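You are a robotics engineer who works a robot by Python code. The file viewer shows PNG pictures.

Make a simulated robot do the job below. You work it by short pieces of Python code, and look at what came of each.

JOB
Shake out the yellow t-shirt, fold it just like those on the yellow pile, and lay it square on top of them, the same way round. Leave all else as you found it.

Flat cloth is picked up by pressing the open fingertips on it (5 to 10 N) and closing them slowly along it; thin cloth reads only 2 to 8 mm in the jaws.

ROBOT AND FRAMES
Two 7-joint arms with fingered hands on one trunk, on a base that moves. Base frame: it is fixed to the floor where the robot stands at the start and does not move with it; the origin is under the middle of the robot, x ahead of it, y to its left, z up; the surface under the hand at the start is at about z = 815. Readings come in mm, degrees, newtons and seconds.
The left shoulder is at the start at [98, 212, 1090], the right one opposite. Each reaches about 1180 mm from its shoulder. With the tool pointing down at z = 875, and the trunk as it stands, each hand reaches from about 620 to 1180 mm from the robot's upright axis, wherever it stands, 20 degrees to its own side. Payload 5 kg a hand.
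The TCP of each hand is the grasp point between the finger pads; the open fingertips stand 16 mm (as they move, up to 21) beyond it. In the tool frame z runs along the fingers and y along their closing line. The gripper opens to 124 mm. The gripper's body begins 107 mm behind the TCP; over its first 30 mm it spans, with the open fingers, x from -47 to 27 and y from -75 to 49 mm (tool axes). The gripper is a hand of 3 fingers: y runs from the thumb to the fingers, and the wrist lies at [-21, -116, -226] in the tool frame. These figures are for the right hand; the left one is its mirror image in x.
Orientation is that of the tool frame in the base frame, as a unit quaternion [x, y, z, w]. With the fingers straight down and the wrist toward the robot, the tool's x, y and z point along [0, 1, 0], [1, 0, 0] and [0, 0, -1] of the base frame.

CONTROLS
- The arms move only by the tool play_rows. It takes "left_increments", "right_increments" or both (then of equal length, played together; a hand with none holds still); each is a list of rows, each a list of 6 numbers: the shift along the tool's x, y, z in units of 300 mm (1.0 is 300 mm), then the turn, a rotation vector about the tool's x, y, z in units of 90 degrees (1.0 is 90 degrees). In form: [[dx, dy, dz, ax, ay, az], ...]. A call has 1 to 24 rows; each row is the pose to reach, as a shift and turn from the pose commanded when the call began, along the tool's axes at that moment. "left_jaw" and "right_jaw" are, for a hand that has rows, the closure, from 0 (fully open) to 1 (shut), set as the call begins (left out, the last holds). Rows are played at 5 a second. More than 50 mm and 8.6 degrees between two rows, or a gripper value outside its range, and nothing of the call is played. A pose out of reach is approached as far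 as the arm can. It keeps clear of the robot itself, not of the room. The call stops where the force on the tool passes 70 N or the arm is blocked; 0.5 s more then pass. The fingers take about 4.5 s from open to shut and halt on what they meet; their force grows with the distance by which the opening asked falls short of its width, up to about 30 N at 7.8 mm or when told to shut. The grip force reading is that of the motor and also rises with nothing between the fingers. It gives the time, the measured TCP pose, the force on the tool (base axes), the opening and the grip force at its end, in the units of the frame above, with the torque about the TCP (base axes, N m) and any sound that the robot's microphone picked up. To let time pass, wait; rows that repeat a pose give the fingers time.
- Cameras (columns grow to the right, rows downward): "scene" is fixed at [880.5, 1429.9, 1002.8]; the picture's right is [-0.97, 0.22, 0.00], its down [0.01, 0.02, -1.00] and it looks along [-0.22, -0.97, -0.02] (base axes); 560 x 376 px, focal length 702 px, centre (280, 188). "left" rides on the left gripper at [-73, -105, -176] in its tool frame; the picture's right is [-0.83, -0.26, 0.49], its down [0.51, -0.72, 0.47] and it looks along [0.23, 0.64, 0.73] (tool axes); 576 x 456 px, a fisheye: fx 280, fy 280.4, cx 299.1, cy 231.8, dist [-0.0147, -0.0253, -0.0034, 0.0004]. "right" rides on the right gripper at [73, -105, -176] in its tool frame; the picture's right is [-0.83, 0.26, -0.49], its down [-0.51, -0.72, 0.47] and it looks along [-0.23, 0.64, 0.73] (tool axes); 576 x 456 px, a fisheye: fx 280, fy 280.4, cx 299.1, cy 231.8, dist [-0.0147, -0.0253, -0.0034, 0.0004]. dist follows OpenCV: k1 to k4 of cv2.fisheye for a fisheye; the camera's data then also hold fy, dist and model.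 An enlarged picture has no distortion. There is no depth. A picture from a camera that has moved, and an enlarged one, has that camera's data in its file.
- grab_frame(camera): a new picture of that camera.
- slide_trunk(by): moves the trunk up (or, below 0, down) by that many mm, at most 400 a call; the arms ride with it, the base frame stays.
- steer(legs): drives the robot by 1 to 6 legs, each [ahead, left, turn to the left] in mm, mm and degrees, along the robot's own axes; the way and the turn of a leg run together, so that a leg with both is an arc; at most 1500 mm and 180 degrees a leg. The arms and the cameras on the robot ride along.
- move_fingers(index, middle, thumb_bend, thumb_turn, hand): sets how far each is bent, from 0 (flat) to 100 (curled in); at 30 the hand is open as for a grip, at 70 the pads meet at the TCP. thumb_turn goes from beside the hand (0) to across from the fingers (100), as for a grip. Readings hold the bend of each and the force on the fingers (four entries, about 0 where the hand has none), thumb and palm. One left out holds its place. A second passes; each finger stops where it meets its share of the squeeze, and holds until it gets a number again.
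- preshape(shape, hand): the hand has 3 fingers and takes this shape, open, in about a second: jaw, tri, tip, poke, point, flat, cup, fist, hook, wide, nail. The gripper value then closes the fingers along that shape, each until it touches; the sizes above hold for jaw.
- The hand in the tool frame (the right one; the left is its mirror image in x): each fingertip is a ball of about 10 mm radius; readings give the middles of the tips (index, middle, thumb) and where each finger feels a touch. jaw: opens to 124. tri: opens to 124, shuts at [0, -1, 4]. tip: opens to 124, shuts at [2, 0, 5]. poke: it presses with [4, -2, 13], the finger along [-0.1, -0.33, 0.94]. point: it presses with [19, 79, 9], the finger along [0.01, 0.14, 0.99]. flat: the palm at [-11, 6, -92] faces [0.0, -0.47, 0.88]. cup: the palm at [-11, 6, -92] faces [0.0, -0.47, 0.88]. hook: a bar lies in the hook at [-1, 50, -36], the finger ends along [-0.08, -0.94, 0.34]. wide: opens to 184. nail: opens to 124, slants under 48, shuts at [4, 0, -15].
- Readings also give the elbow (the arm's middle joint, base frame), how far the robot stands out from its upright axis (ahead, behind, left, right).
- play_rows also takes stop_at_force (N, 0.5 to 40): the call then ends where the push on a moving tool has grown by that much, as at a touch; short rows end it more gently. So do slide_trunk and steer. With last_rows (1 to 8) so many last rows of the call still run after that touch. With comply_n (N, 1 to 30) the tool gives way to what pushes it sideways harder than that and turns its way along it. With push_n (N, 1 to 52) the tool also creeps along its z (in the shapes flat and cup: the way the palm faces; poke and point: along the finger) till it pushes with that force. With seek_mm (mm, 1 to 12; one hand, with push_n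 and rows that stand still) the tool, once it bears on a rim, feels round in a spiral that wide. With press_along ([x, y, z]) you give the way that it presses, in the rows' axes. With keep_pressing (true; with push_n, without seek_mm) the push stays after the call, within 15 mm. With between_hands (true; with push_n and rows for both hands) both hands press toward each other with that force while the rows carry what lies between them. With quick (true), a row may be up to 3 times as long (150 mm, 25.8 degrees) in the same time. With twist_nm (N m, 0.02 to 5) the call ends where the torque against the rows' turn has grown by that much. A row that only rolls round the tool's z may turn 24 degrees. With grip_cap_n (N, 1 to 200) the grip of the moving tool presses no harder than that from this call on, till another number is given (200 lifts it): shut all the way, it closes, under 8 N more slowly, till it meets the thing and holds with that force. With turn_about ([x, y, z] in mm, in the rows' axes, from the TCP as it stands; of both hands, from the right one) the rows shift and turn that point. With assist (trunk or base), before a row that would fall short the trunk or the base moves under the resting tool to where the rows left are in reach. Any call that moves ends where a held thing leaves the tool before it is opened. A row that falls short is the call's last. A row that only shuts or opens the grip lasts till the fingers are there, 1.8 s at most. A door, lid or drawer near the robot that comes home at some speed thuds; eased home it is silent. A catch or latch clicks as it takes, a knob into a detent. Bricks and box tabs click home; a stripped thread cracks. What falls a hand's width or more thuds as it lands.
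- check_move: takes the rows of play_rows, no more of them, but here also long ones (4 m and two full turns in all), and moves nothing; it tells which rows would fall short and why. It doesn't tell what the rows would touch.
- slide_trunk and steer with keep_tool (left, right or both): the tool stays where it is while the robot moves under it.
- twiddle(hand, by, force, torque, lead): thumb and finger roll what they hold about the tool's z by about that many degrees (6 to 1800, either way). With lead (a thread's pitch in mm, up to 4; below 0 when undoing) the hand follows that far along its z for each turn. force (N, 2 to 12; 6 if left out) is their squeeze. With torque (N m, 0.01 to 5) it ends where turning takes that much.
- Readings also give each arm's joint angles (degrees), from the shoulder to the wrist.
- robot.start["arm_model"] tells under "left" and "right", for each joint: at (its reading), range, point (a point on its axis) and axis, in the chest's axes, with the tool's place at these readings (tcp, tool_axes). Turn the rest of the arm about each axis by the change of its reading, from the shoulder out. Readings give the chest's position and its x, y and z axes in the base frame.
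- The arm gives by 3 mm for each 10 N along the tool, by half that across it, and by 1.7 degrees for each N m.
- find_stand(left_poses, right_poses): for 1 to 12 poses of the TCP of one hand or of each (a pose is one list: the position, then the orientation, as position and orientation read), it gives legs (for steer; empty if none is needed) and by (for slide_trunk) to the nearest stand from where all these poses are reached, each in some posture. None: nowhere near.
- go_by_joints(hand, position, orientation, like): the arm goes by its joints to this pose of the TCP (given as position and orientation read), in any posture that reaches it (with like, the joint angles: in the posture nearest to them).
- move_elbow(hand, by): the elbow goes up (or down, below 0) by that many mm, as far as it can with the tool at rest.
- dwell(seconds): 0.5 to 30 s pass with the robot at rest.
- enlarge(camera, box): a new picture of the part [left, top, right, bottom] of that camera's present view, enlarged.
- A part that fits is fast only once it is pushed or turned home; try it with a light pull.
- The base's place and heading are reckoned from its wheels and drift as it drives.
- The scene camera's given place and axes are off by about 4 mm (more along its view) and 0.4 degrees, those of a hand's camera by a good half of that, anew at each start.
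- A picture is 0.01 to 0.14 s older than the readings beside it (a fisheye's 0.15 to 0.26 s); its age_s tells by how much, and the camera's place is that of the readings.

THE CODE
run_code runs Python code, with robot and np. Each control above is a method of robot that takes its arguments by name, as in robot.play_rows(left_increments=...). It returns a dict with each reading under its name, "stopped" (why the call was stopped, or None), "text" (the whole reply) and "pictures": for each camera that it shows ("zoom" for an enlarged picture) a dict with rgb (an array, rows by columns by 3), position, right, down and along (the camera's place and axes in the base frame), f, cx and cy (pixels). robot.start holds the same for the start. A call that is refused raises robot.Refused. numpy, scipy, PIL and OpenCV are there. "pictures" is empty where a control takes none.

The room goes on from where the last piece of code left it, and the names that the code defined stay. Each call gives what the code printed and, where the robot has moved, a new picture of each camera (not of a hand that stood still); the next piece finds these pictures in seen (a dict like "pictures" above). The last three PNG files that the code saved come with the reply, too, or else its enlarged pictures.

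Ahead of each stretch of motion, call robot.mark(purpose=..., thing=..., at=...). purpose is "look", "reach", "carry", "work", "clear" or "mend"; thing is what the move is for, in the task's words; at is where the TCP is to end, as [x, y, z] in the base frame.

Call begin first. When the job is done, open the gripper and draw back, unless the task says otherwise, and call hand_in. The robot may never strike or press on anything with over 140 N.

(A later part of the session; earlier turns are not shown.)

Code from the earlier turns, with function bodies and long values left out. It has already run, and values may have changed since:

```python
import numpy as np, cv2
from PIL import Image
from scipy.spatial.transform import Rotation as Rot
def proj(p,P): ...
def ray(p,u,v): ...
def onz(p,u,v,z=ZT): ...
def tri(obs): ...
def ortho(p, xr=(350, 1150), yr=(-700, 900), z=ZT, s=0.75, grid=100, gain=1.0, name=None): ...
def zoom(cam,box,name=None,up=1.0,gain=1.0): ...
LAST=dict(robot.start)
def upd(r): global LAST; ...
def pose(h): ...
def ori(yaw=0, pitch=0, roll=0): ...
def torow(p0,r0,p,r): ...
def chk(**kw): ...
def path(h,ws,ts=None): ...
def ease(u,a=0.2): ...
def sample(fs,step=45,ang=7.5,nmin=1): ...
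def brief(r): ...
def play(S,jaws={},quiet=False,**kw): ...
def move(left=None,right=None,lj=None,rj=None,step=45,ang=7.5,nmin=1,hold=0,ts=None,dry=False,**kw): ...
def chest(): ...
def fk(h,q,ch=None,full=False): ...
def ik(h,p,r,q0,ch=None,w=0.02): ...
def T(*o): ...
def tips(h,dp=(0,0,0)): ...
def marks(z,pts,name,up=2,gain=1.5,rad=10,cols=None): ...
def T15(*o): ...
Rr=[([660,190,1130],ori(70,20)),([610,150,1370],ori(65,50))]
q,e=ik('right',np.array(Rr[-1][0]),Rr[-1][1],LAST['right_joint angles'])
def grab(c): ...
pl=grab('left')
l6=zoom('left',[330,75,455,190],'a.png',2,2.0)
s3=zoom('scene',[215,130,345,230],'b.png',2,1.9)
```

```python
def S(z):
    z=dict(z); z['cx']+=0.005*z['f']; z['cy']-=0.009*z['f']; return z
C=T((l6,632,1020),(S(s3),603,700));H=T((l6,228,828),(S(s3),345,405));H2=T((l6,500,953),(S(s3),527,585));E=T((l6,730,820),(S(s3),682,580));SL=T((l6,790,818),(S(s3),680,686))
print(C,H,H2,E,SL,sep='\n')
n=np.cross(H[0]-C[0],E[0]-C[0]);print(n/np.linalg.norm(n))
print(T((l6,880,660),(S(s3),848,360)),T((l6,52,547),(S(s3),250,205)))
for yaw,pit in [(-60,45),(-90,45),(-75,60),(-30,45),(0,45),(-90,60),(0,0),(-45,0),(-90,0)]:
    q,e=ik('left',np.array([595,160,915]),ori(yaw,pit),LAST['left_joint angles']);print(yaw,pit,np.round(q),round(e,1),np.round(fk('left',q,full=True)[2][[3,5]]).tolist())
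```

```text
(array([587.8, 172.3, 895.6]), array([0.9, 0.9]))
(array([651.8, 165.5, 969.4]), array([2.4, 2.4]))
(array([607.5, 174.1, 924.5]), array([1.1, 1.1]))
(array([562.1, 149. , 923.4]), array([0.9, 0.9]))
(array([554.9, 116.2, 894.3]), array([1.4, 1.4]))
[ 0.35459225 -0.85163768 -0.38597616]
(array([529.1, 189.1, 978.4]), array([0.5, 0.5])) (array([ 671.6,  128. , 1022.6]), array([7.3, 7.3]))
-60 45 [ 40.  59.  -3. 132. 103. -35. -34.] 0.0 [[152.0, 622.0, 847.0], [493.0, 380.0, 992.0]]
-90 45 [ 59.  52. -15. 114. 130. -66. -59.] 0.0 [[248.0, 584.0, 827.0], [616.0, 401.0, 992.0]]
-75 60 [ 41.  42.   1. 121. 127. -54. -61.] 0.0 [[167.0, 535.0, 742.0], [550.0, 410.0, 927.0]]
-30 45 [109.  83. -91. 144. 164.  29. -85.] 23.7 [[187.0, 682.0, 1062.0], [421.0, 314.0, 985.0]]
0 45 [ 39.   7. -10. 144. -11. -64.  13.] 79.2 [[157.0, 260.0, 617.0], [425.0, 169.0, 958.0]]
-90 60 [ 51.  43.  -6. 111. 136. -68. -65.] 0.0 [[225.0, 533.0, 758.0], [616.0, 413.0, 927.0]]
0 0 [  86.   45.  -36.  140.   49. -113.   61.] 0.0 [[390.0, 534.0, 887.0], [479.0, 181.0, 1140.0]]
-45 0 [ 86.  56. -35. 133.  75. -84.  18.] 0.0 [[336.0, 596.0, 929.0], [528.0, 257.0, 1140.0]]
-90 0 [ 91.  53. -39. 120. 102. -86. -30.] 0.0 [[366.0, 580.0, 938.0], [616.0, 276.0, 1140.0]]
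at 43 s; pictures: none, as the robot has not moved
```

```python
def frame(z,y):
    z=np.array(z,float);z/=np.linalg.norm(z);y=np.array(y,float);y-=z*(y@z);y/=np.linalg.norm(y)
    return Rot.from_matrix(np.array([np.cross(y,z),y,z]).T)
def az(a,e=0): a,e=np.radians([a,e]); return np.array([np.cos(a)*np.cos(e),np.sin(a)*np.cos(e),np.sin(e)])
def simpath(h,ws,q=None,n=12,ch=None,show=(3,5)):
    f=path(h,ws); q=np.array(LAST[h+'_joint angles']) if q is None else q
    for t in np.linspace(0,1,n+1)[1:]:
        p,r=f(t); q,e=ik(h,p,r,q,ch); print('  ',np.round(p),np.round(q).astype(int),round(e,1),np.round(fk(h,q,ch,full=True)[2][list(show)]).astype(int).tolist())
for a,e in [(10,0),(-15,0),(-40,0),(-40,20),(-60,15),(-15,-20)]:
    o=frame(az(a,e),az(a+90,0))
    for P in ([590,160,920],[620,130,1000]):
        q,er=ik('left',np.array(P),o,[50,30,0,120,0,-30,-10]);print(a,e,P,np.round(q),round(er,1),np.round(fk('left',q,full=True)[2][[3,5]]).tolist())
    print('   ',chk(left=[([560,280,980],o),([590,160,920],o)]).split('\n')[0])
```

```text
10 0 [590, 160, 920] [ 29.  -7. -31. 137. -87. -75. 134.] 0.0 [[73.0, 138.0, 617.0], [388.0, 7.0, 899.0]]
10 0 [620, 130, 1000] [ 40. -14. -32. 136. -87. -77. 122.] 0.0 [[162.0, 81.0, 633.0], [418.0, -23.0, 979.0]]
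    left hand would fall short: row 1, 2 (row 1: joint 4 at its end (1 is at the shoulder); short by 86.0 mm and 75.0 degrees; another posture of the arm reaches the last pose; with assist the robot looks for a place from which the rows are in reach)
-15 0 [590, 160, 920] [ 15. -23. -12. 144. -49. -32. 106.] 22.2 [[-24.0, 18.0, 669.0], [358.0, 94.0, 879.0]]
-15 0 [620, 130, 1000] [ 29. -23. -19. 144. -54. -48. 101.] 24.8 [[80.0, 14.0, 653.0], [392.0, 59.0, 965.0]]
    left hand would fall short: row 1, 2 (row 1: joint 4 at its end (1 is at the shoulder); short by 66.0 mm and 51.0 degrees; the last pose is in reach with the trunk moved by 50.0 mm; with assist the robot looks for a place from which the rows are in reach)
-40 0 [590, 160, 920] [ 23. -23.  13. 144.  34. -44.  46.] 37.1 [[29.0, 32.0, 651.0], [370.0, 221.0, 862.0]]
-40 0 [620, 130, 1000] [ 35. -23.   6. 144.  15. -52.  59.] 52.2 [[126.0, 28.0, 648.0], [419.0, 187.0, 940.0]]
    left hand would fall short: row 1, 2 (row 1: joint 4 at its end (1 is at the shoulder); short by 37.0 mm and 25.0 degrees; the last pose is in reach with the trunk moved by 100.0 mm; with assist the robot looks for a place from which the rows are in reach)
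-40 20 [590, 160, 920] [ 16. -17.   6. 141.  47. -23.  48.] 0.0 [[-28.0, 77.0, 647.0], [359.0, 203.0, 823.0]]
-40 20 [620, 130, 1000] [ 26. -23.   3. 144.  27. -32.  60.] 5.4 [[57.0, 26.0, 650.0], [394.0, 172.0, 898.0]]
    left hand would fall short: row 1, 2 (row 1: joint 4 at its end (1 is at the shoulder); short by 16.0 mm and 11.0 degrees; another posture of the arm reaches the last pose; with assist the robot looks for a place from which the rows are in reach)
-60 15 [590, 160, 920] [ 20.   3.  11. 140.  62. -34.  56.] 0.0 [[1.0, 245.0, 622.0], [384.0, 286.0, 841.0]]
-60 15 [620, 130, 1000] [ 33.  -7.  11. 143.  47. -50.  65.] 0.0 [[109.0, 161.0, 613.0], [414.0, 256.0, 921.0]]
    every row is in reach
-15 -20 [590, 160, 920] [ 27. -23. -18. 144. -54. -61.  90.] 52.7 [[65.0, 15.0, 654.0], [390.0, 65.0, 951.0]]
-15 -20 [620, 130, 1000] [ 45. -23. -22. 144. -56. -82.  82.] 35.7 [[201.0, 12.0, 666.0], [410.0, 46.0, 1056.0]]
    left hand would fall short: row 1, 2 (row 1: joint 4 at its end (1 is at the shoulder); short by 74.0 mm and 57.0 degrees; the last pose is in reach with the trunk moved by 150.0 mm; with assist the robot looks for a place from which the rows are in reach)
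at 48 s; pictures: scene
```

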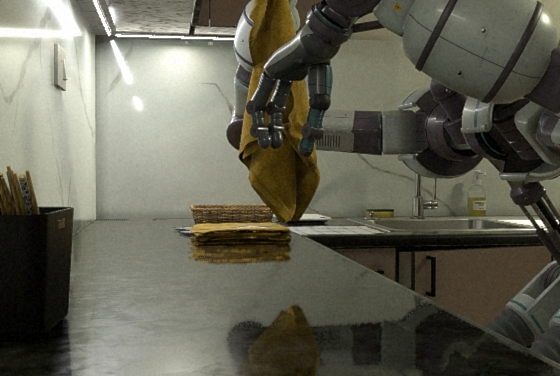

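```python
cp,cR=chest()
for bx,by in [(-170,60),(-220,60)]:
    ch=(cp+[bx,by,0],cR); print('base',bx,by)
    tests=[('left',[590,160,920],frame(az(10,0),az(100,0)),[30,10,-20,130,-60,-50,100]),
     ('left',[590,160,920],frame(az(-15,0),az(75,0)),[30,10,-20,130,-30,-30,80]),
     ('left',[590,160,920],frame(az(-40,0),az(50,0)),[30,10,0,130,30,-30,40]),
     ('left',[590,160,920],frame(az(-20,-20),az(70,0)),[30,10,0,130,30,-30,40]),
     ('left',[880,290,828],ori(-90),[90,40,-30,90,100,-90,-40]),
     ('right',[880,-30,828],ori(90),[90,40,-30,90,100,-90,-40]),
     ('right',[880,290,828],ori(90),[90,40,-30,90,100,-90,-40]),
     ('left',[880,-30,828],ori(-90),[90,40,-30,90,100,-90,-40]),
     ('right',[480,350,828],ori(90),[90,40,-30,90,100,-90,-40]),
     ('left',[480,350,828],ori(-90),[90,40,-30,90,100,-90,-40]),
     ('left',[480,-90,828],ori(-90),[90,40,-30,90,100,-90,-40]),
     ('left',[430,200,828],ori(0,45),[60,24,-20,135,0,-75,30]),
     ('left',[430,200,828],ori(0,0),[90,40,-30,130,50,-100,50]),
     ('left',[720,-200,880],ori(0,-20),[90,40,-30,130,50,-100,50]),
     ('right',[720,-350,880],ori(0,-20),[90,40,-30,130,50,-100,50])]
    for h,P,o,q0 in tests:
        q,e=ik(h,np.array(P),o,q0,ch);print('  ',h,P,np.round(q).astype(int),round(e,1),np.round(fk(h,q,ch,full=True)[2][[3,5]]).astype(int).tolist())
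zoom('right',[0,130,110,340],'a.png',1.5,1.5); s3=zoom('scene',[215,130,345,230],'b.png',1.5,1.9)
```

```text
base -170 60
   left [590, 160, 920] [ 47 -14 -24 114 -86 -73 138] 0.0 [[49, 138, 645], [388, 7, 899]]
   left [590, 160, 920] [ 37 -23 -10 126 -52 -40 109] 0.0 [[-26, 79, 653], [342, 107, 899]]
   left [590, 160, 920] [ 40 -23   5 129   9 -45  60] 0.0 [[-2, 88, 653], [343, 216, 899]]
   left [590, 160, 920] [ 45 -23  -9 130 -40 -65  82] 0.0 [[35, 79, 664], [344, 126, 977]]
   left [880, 290, 828] [121  11 -47   9  84 -88 -94] 45.9 [[403, 338, 1073], [842, 398, 1057]]
   right [880, -30, 828] [121   3 -48   9  85 -84 -87] 38.8 [[408, -149, 1072], [850, -146, 1056]]
   right [880, 290, 828] [121 -15 -51   9  84 -68 -73] 79.9 [[382, 2, 1070], [801, 144, 1051]]
   left [880, -30, 828] [121  -8 -49   9  84 -76 -79] 52.4 [[399, 181, 1071], [834, 98, 1054]]
   right [480, 350, 828] [ 95   2 -57  92  67 -83 -16] 0.0 [[351, -136, 863], [501, 234, 1054]]
   left [480, 350, 828] [ 76  56 -28 107  99 -91 -51] 0.0 [[135, 657, 893], [501, 466, 1053]]
   left [480, -90, 828] [ 91  16 -51 104  73 -86 -19] 0.0 [[327, 374, 843], [501, 26, 1053]]
   left [430, 200, 828] [ 31  26 -24 144 -28 -59  42] 30.2 [[-73, 467, 652], [209, 215, 882]]
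   left [430, 200, 828] [  78   44  -42  139   37 -106   61] 0.0 [[188, 588, 840], [314, 221, 1053]]
   left [720, -200, 880] [114 -15 -51  42  37 -96  45] 0.0 [[377, 117, 1021], [688, -179, 1131]]
   right [720, -350, 880] [101  40 -36  71  53 -99  13] 0.0 [[287, -441, 956], [688, -371, 1132]]
base -220 60
   left [590, 160, 920] [ 52 -14 -22 107 -84 -72 140] 0.0 [[41, 141, 658], [388, 7, 899]]
   left [590, 160, 920] [ 43 -23  -7 119 -52 -39 110] 0.0 [[-30, 81, 660], [342, 107, 899]]
   left [590, 160, 920] [ 46 -23   7 123   9 -44  60] 0.0 [[-9, 89, 661], [343, 216, 899]]
   left [590, 160, 920] [ 51 -23  -6 123 -39 -63  83] 0.0 [[24, 81, 675], [344, 126, 977]]
   left [880, 290, 828] [121  11 -50   9  87 -83 -94] 83.7 [[354, 334, 1073], [793, 392, 1058]]
   right [880, -30, 828] [121   3 -51   9  87 -79 -88] 77.0 [[358, -149, 1072], [801, -146, 1056]]
   right [880, 290, 828] [121 -15 -53   9  86 -64 -74] 116.8 [[334, -4, 1068], [755, 133, 1048]]
   left [880, -30, 828] [121  -7 -50   9  85 -71 -80] 90.1 [[350, 185, 1071], [785, 104, 1053]]
   right [480, 350, 828] [ 98   1 -57  84  69 -81 -21] 0.0 [[311, -129, 885], [501, 234, 1054]]
   left [480, 350, 828] [ 82  52 -31  99  98 -93 -54] 0.0 [[124, 635, 895], [501, 466, 1053]]
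   left [480, -90, 828] [ 94  15 -52  96  75 -84 -24] 0.0 [[290, 366, 863], [501, 26, 1053]]
   left [430, 200, 828] [ 36  24 -22 143 -20 -62  37] 0.0 [[-86, 456, 649], [189, 221, 906]]
   left [430, 200, 828] [  79   42  -41  132   36 -103   57] 0.0 [[153, 574, 839], [314, 221, 1053]]
   left [720, -200, 880] [128 -23 -80  13  71 -79  36] 4.1 [[305, 52, 1109], [684, -176, 1131]]
   right [720, -350, 880] [107  34 -38  58  50 -96   8] 0.0 [[273, -403, 982], [688, -371, 1132]]
at 48 s; pictures: a.png, b.png
```

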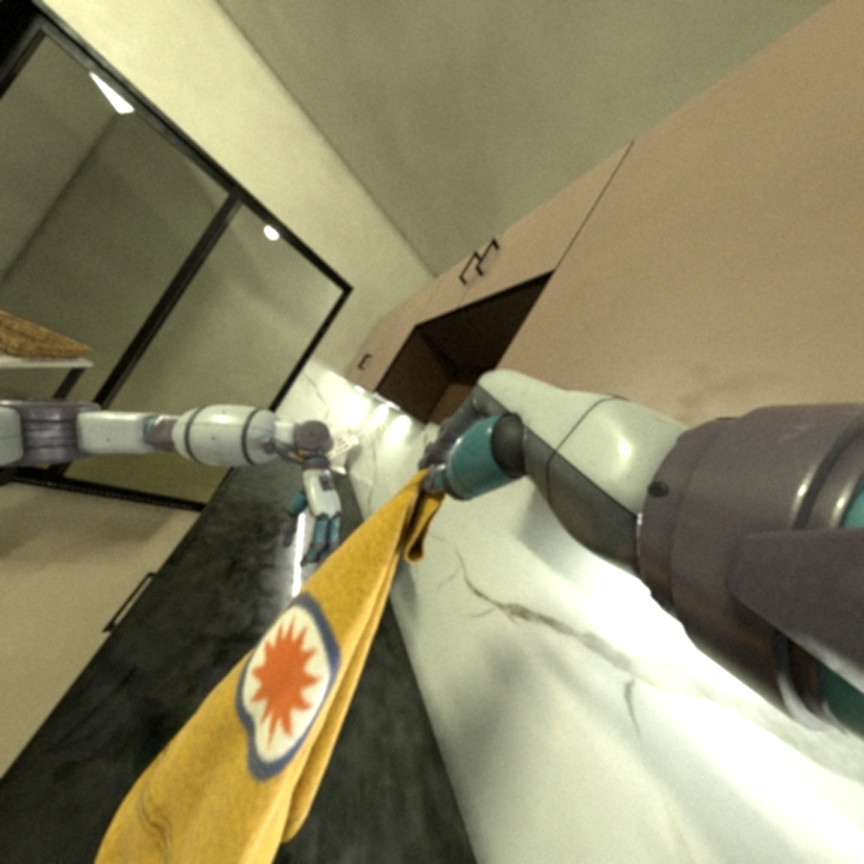

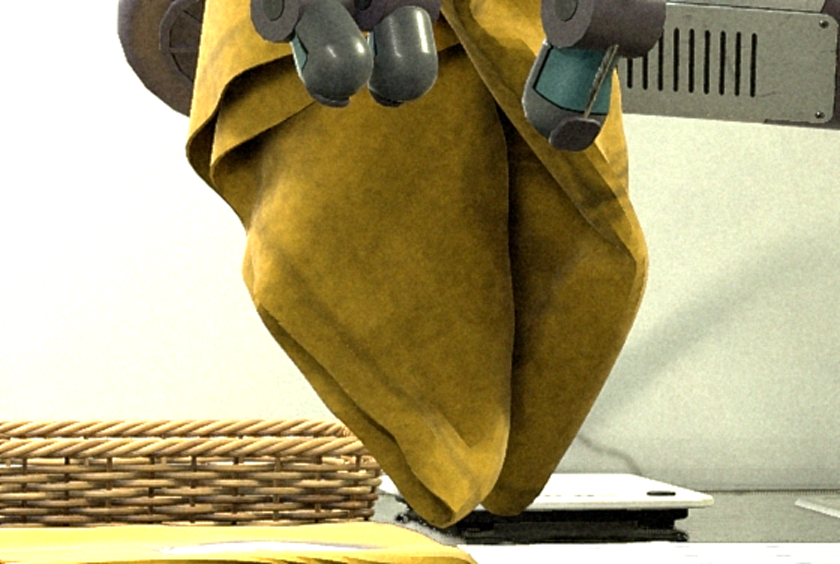

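```python
o=ori(65,50)
Rr=[([610,138,1295],o),([612,80,1235],o),([615,15,1185],o)]
L=[([625,380,1015],ori(-68,7)),([610,320,985],ori(-76,3)),([600,260,950],ori(-84,0))]
move(L,Rr,dry=True,ts=[.36,.7,1])
robot.mark(purpose='reach',thing='yellow t-shirt (hem corner)',at=[590,160,830])
r=move(L,Rr,lj=0.62,step=22,ts=[.36,.7,1])
```

```text
8 rows: every row is in reach
left fingertips at the last pose, as now bent (base frame): [[595.0, 225.0, 945.0], [618.0, 228.0, 945.0], [596.0, 296.0, 946.0]]
right fingertips at the last pose, as now bent (base frame): [[610.0, 26.0, 1186.0], [632.0, 13.0, 1185.0], [615.0, 12.0, 1176.0]]
t 51.6 stopped None
 left p[599.7, 260.3, 949.9] F[0.2, 0.3, 0.4] gap 46.8 grip 0.1 ff[0.1, 0.0, 0.1, 0.1, 0.0, 0.1] j[88, 62, -32, 117, 108, -88, -34] el[305, 627, 968]
 right p[615.0, 13.7, 1184.9] F[-0.2, 0.0, -0.5] gap 0.0 grip 29.9 ff[0.1, 0.1, 0.1, 0.0, 0.0, 0.1] j[99, 46, -34, 130, 80, -43, 14] el[419, -544, 961] 
 [-3.2, -0.5, 0.2] [82.2, 0.0, 1101.3] ["left joints allow a turn about the tool's z of: [150.0, -190.0]", "right joints allow a turn about the tool's z of: [140.0, -190.0]"]
at 52 s; pictures: scene, right, left
```

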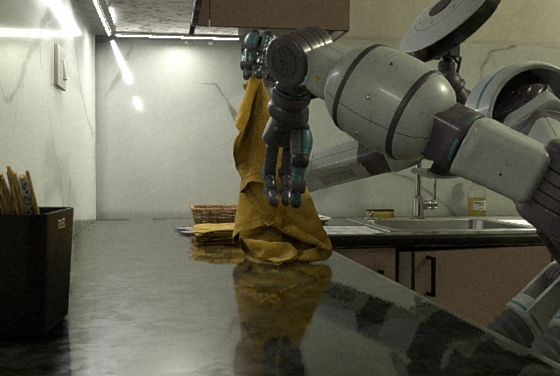

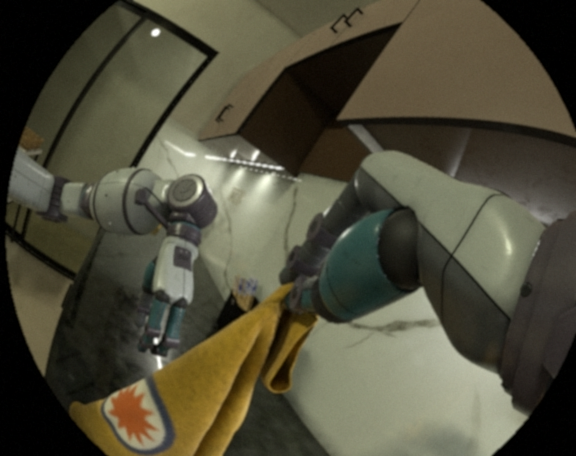

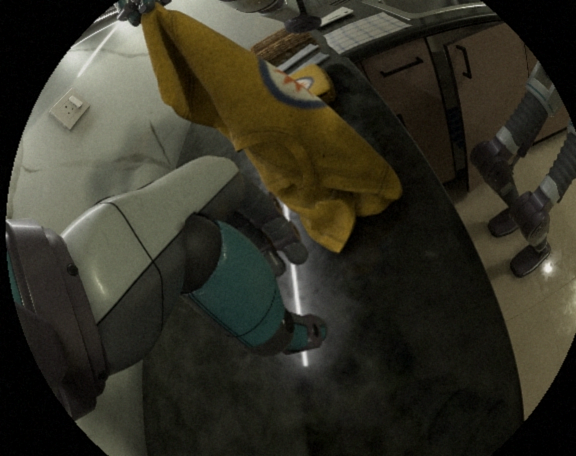

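```python
l6=zoom('left',[265,140,410,262],'a.png',2,2.0)
s3=zoom('scene',[225,195,340,275],'b.png',2,2.0)
_=ortho(l6,xr=(460,720),yr=(-30,230),z=820,s=3.5,grid=20,name='c.png',gain=2)
```

```text
at 52 s; pictures: a.png, b.png, c.png
```

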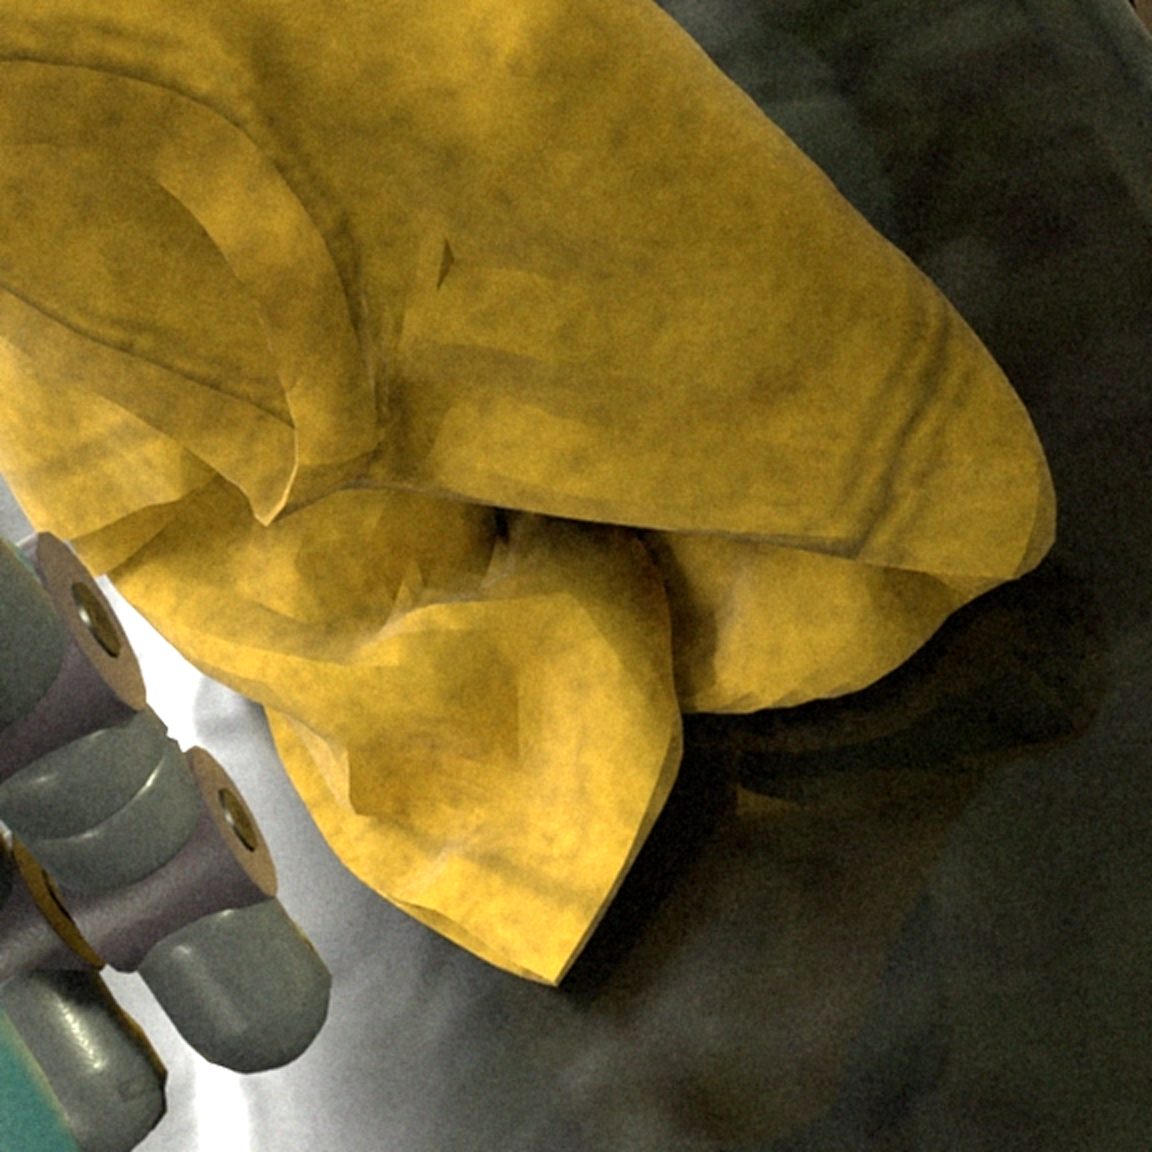

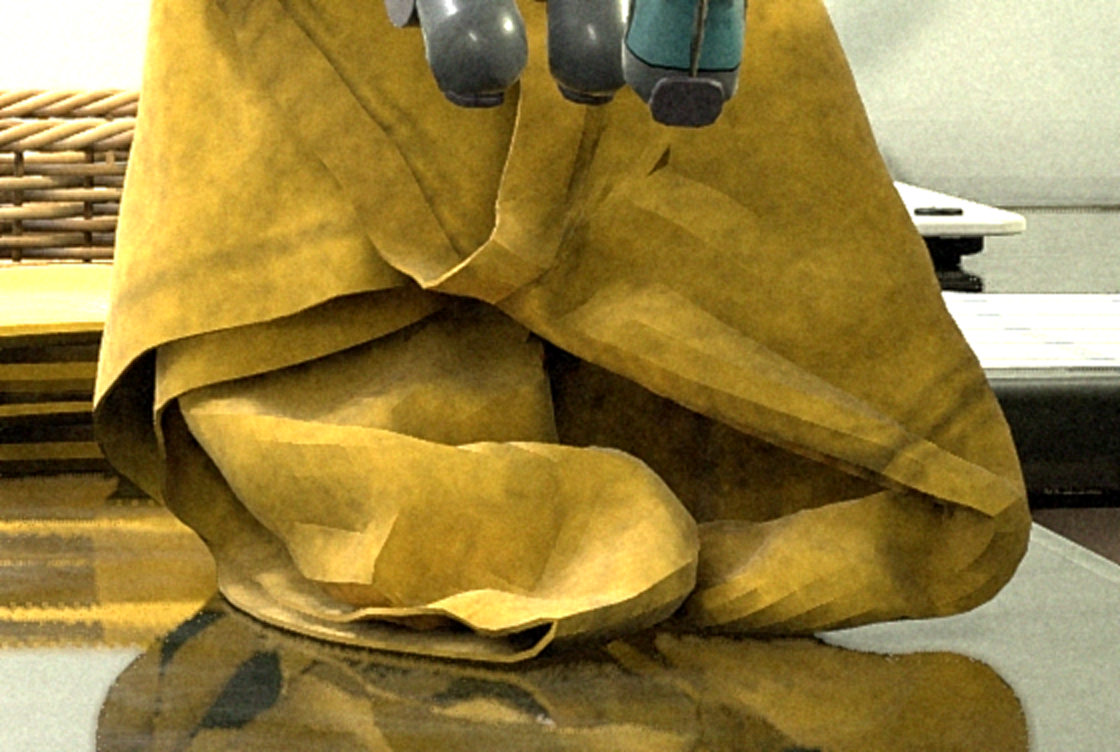

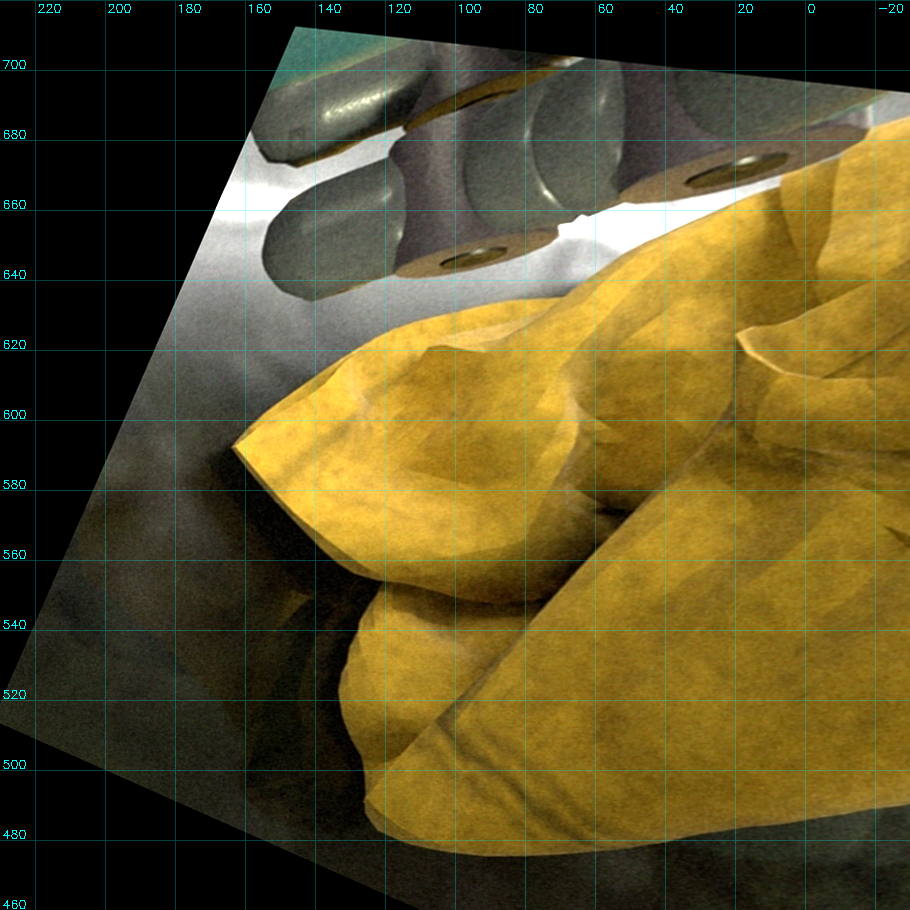

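```python
print(T((l6,268,525),(S(s3),430,288)),T((l6,557,983),(S(s3),553,625)))
ol=ori(-88,0)
move([([592,175,880],ol),([590,153,848],ol)],step=35,quiet=True)
r=move([([590,153,820],ol)],step=5,stop_at_force=4)
r=upd(robot.play_rows(left_increments=[[0]*6]*9,left_jaw=1.0,push_n=6));brief(r);print(LAST['left_fingertips'])
l6=zoom('left',[245,215,365,335],'a.png',1.5,2.0)
s3=zoom('scene',[245,215,325,275],'b.png',2,2.0)
```

```text
(array([601.8,  90.1, 883.6]), array([0.3, 0.3])) (array([592. , 164.7, 823. ]), array([0.8, 0.8]))
t 55.5 stopped stopped in row 6 (left hand): the force on the tool changed by as much as was asked; the commanded pose now lies on the row's line, as far along as the tool got
 left p[589.2, 153.2, 835.4] F[0.8, 0.1, 1.9] gap 46.8 grip 0.0 ff[0.1, 0.0, 0.0, 0.2, 0.0, 0.0] j[82, 54, -40, 122, 95, -81, -32] el[336, 583, 901]
 right p[614.8, 13.7, 1184.9] F[0.0, 0.2, -0.5] gap 0.0 grip 29.8 ff[0.0, 0.0, 0.0, 0.0, 0.0, 0.0] j[99, 46, -34, 130, 80, -43, 14] el[419, -544, 961] 
 [-3.2, -0.5, 0.2] [81.9, -0.1, 1101.8] ["left joints allow a turn about the tool's z of: [160.0, -170.0]", "stopped in row 6 (left hand): the force on the tool changed by as much as was asked; the commanded pose now lies on the row's line, as far along as the tool got"]
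t 59.8 stopped None
 left p[589.2, 153.6, 834.6] F[0.1, 0.5, 4.9] gap 0.0 grip 30.1 ff[0.0, 0.0, 0.0, 0.0, 0.0, 0.0] j[82, 54, -40, 121, 95, -81, -32] el[336, 583, 900]
 right p[614.5, 13.7, 1185.1] F[-0.1, 0.1, -0.3] gap 0.0 grip 29.9 ff[0.0, 0.0, 0.0, 0.0, 0.0, 0.0] j[99, 46, -34, 130, 80, -43, 14] el[419, -544, 961] 
 [-3.2, -0.5, 0.2] [81.6, 0.0, 1101.7] ["left joints allow a turn about the tool's z of: [160.0, -170.0]"]
[[-8.3, 4.0, 4.5], [14.8, 1.6, 2.2], [0.2, -11.8, 4.2]]
at 60 s; pictures: scene, left, a.png, b.png
```

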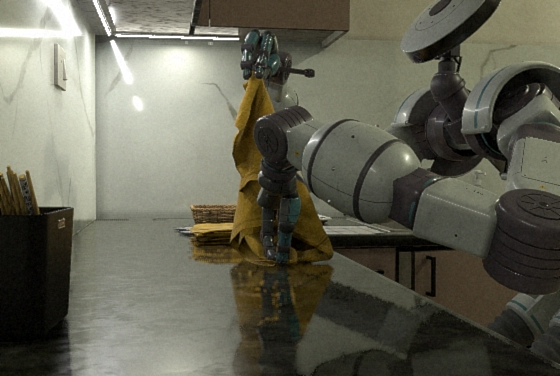

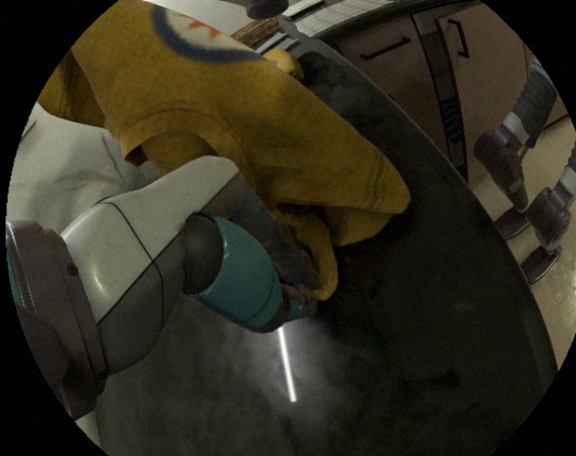

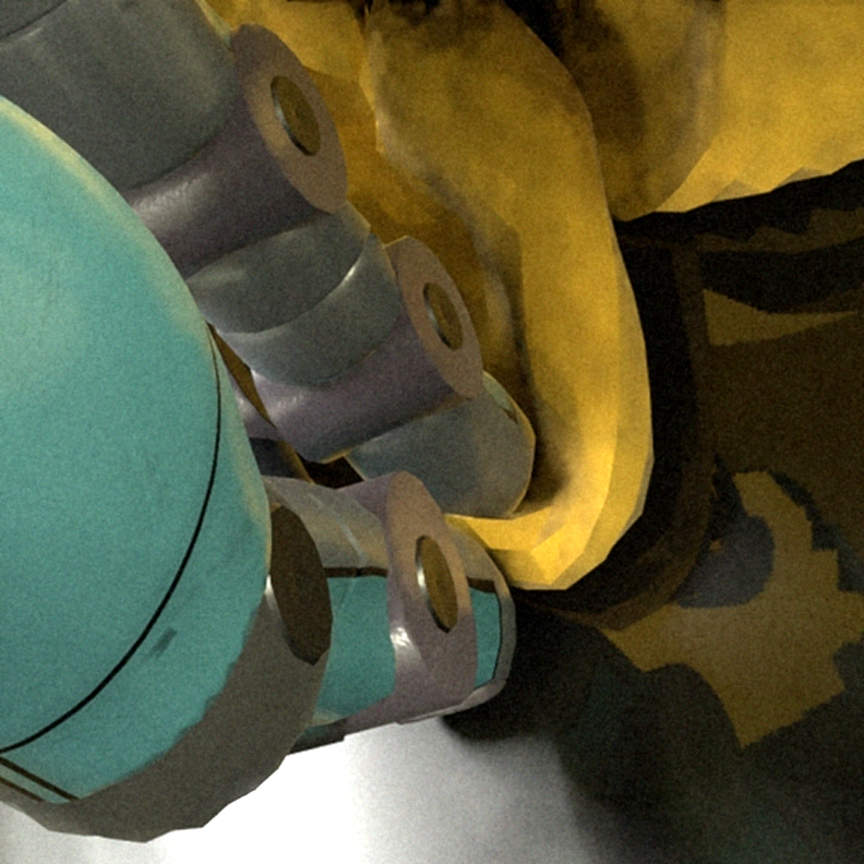

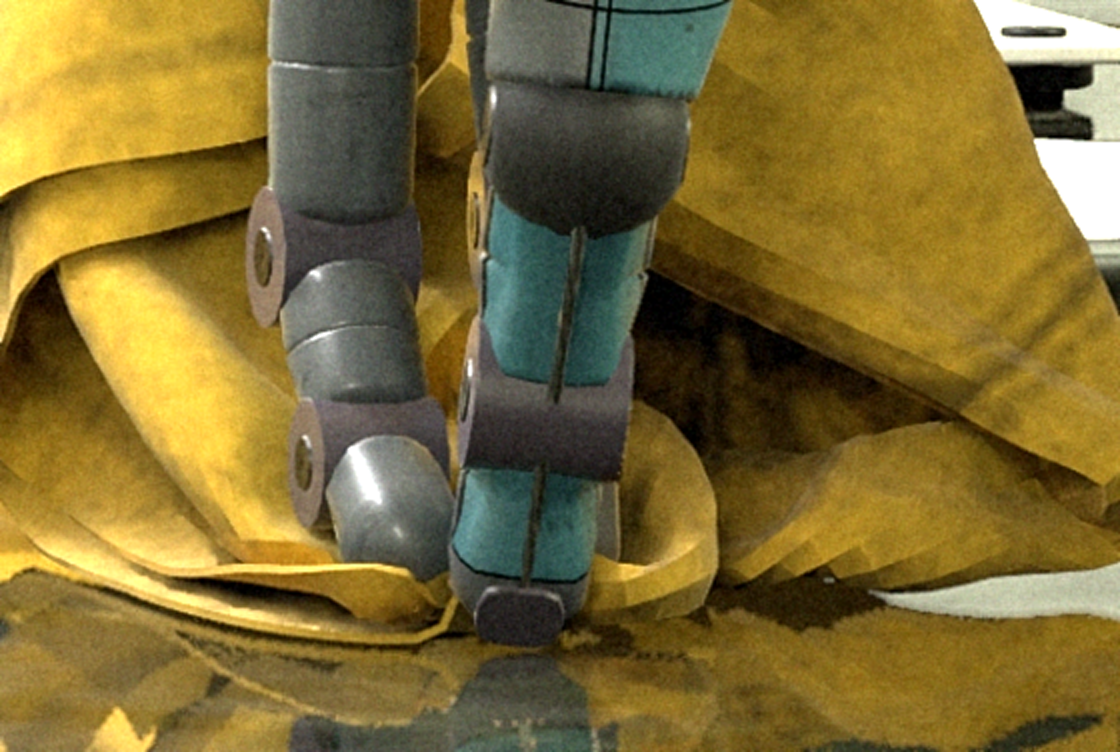

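```python
robot.mark(purpose='work',thing='yellow t-shirt (lift hem corner)',at=[590,190,930])
r=move([([589,160,870],ol),([590,190,930],ori(-88,10))],step=25);print(LAST['left_fingertips'])
l6=zoom('left',[245,215,365,335],'a.png',1.5,2.0)
s3=zoom('scene',[235,175,335,265],'b.png',2,2.0)
```

```text
t 61.9 stopped None
 left p[590.7, 189.4, 927.8] F[0.0, -0.1, -0.1] gap 0.0 grip 30.2 ff[0.0, 0.1, 0.0, 0.0, 0.0, 0.0] j[82, 58, -30, 119, 109, -80, -36] el[315, 607, 926]
 right p[615.0, 13.6, 1184.9] F[0.3, 0.3, -0.8] gap 0.0 grip 30.1 ff[0.0, 0.1, 0.0, 0.0, 0.0, 0.1] j[99, 46, -34, 130, 80, -43, 14] el[419, -544, 961] 
 [-3.2, -0.5, 0.2] [82.1, -0.1, 1101.6] ["left joints allow a turn about the tool's z of: [150.0, -180.0]"]
[[-8.3, 4.0, 4.5], [14.8, 1.6, 2.2], [0.6, -12.3, 3.5]]
at 62 s; pictures: scene, left, a.png, b.png
```

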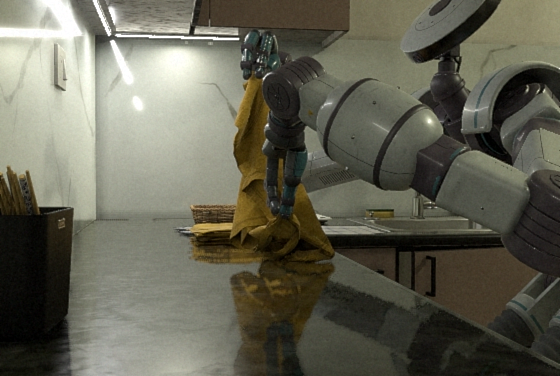

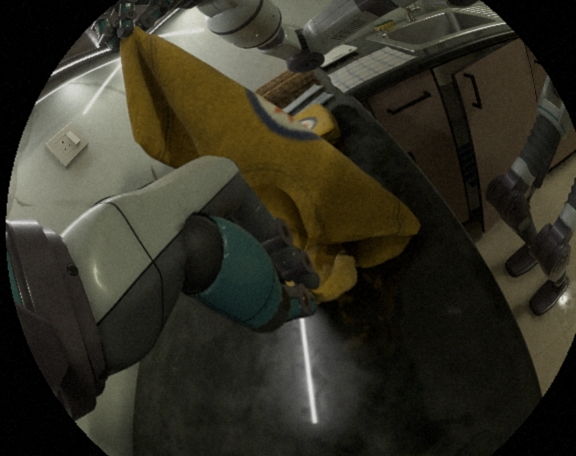

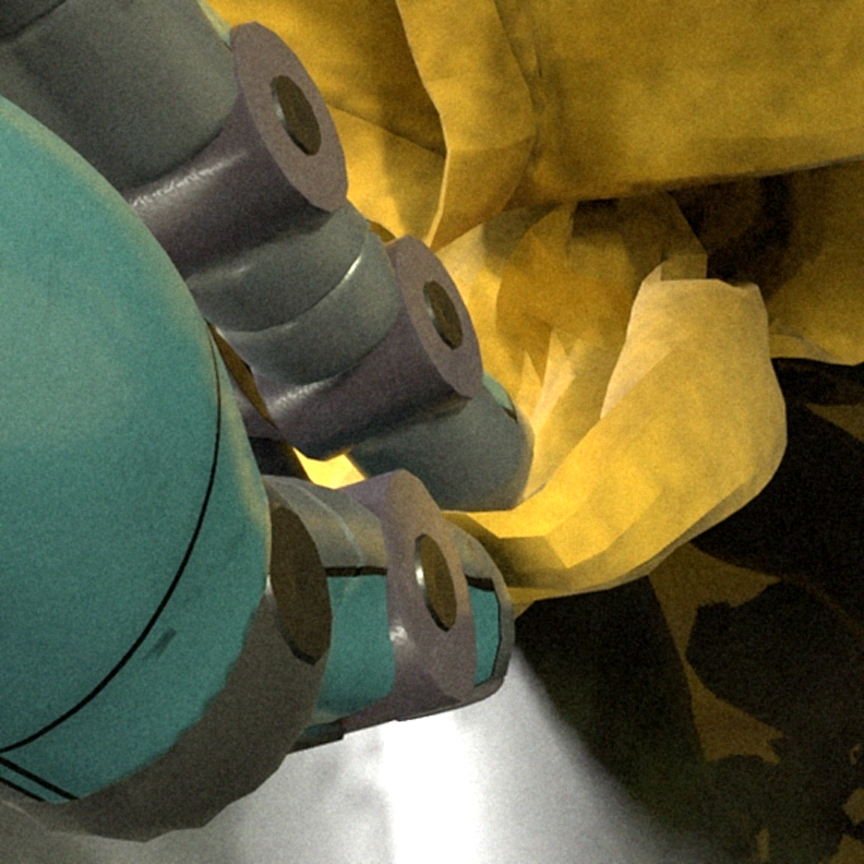

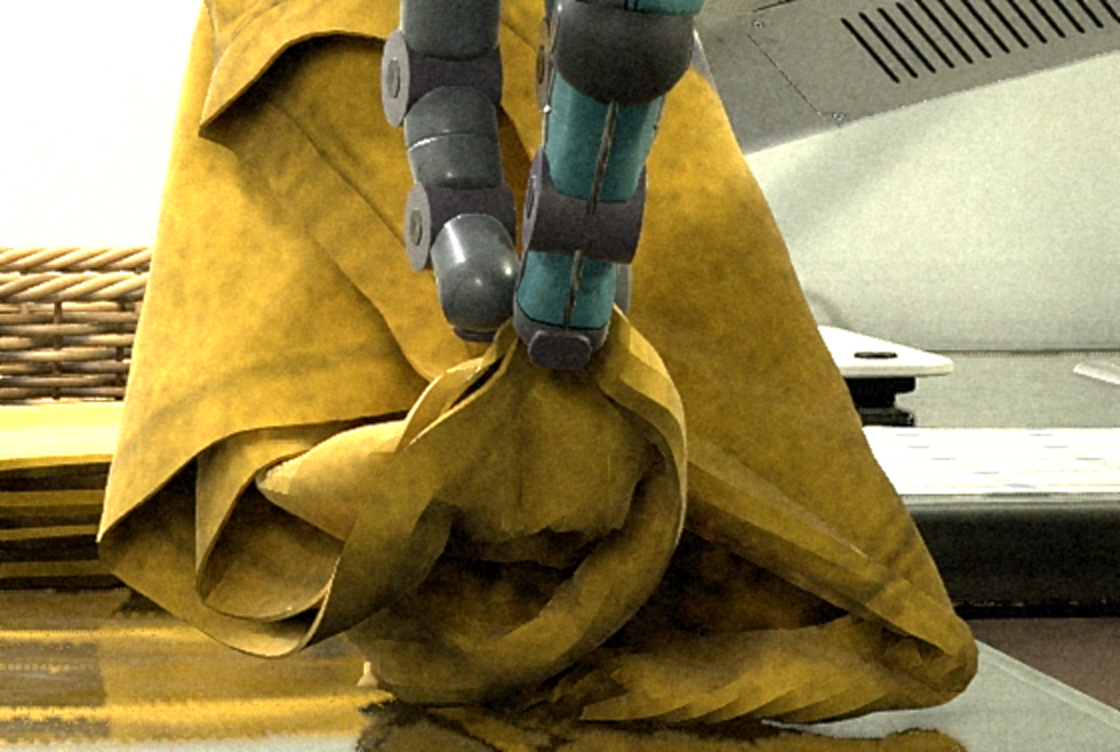

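```python
L=[([600,350,1120],ori(-80,30)),([590,260,1370],ori(-72,50))]
Rr=[([615,-20,1160],ori(68,45)),([605,110,1020],ori(72,35))]
fl,fr=path('left',L,[.5,1]),path('right',Rr,[.5,1])
print([int(np.linalg.norm(fl(t)[0]-fr(t)[0])) for t in np.linspace(0,1,11)])
move(L,Rr,dry=True,ts=[.5,1])
robot.mark(purpose='work',thing='yellow t-shirt (hang it from the hem corner)',at=[590,260,1370])
r=move(L,Rr,ts=[.5,1],step=35)
```

```text
[312, 331, 351, 366, 373, 372, 361, 345, 335, 343, 381]
17 rows: every row is in reach
left fingertips at the last pose, as now bent (base frame): [[584.0, 250.0, 1370.0], [606.0, 261.0, 1370.0], [590.0, 264.0, 1358.0]]
right fingertips at the last pose, as now bent (base frame): [[598.0, 121.0, 1018.0], [622.0, 111.0, 1019.0], [603.0, 106.0, 1012.0]]
t 67.0 stopped None
 left p[590.3, 258.9, 1370.2] F[-0.2, 0.4, 0.0] gap 0.0 grip 29.9 ff[0.1, 0.0, 0.0, 0.0, 0.0, 0.1] j[109, 61, -16, 104, 131, -66, -17] el[340, 624, 1050]
 right p[604.7, 110.8, 1020.4] F[0.1, 0.2, -0.3] gap 0.0 grip 29.9 ff[0.0, 0.0, 0.0, 0.1, 0.0, 0.0] j[96, 37, -49, 128, 73, -50, 9] el[456, -478, 914] 
 [-3.2, -0.5, 0.2] [82.1, 0.1, 1101.7] ["left joints allow a turn about the tool's z of: [100.0, -160.0]", "right joints allow a turn about the tool's z of: [140.0, -190.0]"]
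at 67 s; pictures: scene, right, left
```

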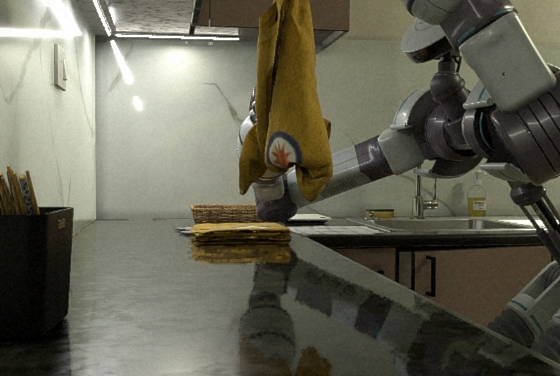

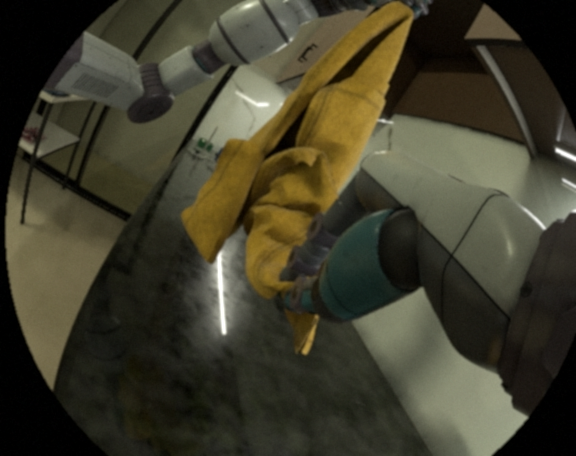

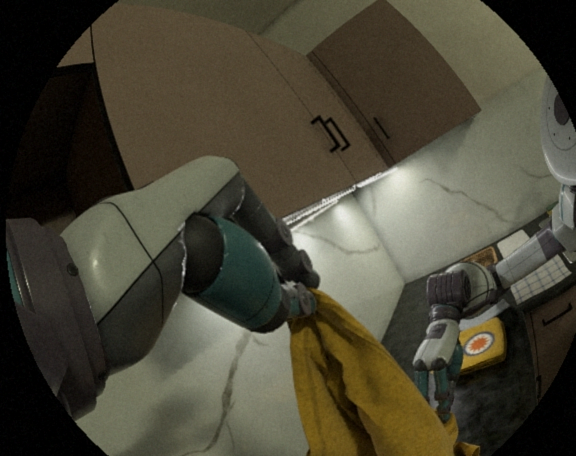

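```python
robot.mark(purpose='clear',thing='yellow t-shirt (sleeve)',at=[620,-20,1080])
p,o=pose('right')
move(right=[(p,o)],rj=0.55,nmin=2,hold=3,quiet=True)
r=move(right=[([610,60,1035],ori(76,35)),([620,-20,1090],ori(80,35))],step=30,hold=4)
```

```text
t 71.6 stopped None
 left p[590.7, 259.0, 1369.8] F[-0.2, 0.1, 0.2] gap 0.0 grip 30.2 ff[0.0, 0.1, 0.1, 0.0, 0.1, 0.0] j[108, 61, -16, 104, 131, -66, -17] el[340, 624, 1050]
 right p[620.3, -20.4, 1090.1] F[-0.3, 0.0, 0.0] gap 55.8 grip 0.1 ff[0.0, 0.0, 0.0, 0.1, 0.0, 0.0] j[97, 47, -36, 121, 106, -56, -16] el[409, -548, 949] 
 [-3.2, -0.5, 0.2] [82.0, 0.0, 1101.7] ["right joints allow a turn about the tool's z of: [170.0, -170.0]"]
at 72 s; pictures: scene, right
```

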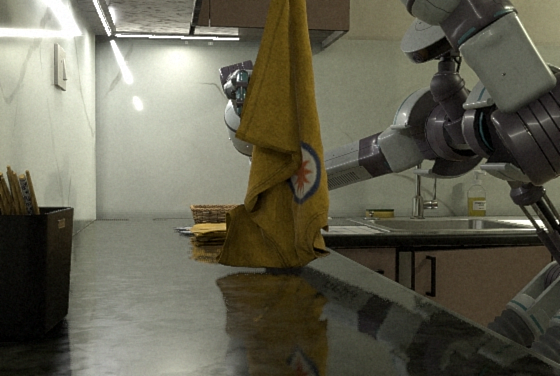

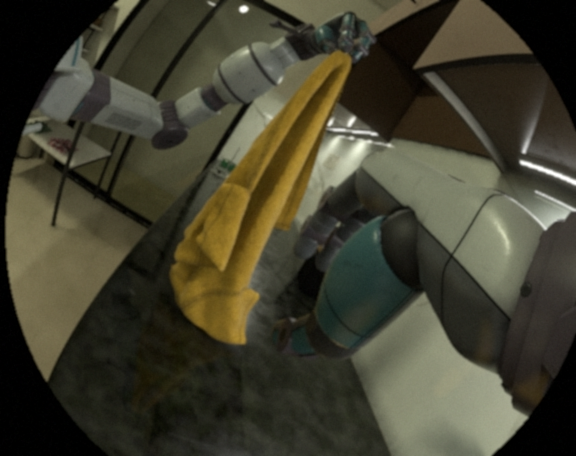

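```python
s3=zoom('scene',[170,0,390,280],'a.png',2,1.8)
r4=zoom('right',[160,50,370,350],'b.png',2,1.5)
l6=zoom('left',[240,270,460,456],'c.png',2,1.8)
```

```text
at 76 s; pictures: a.png, b.png, c.png
```

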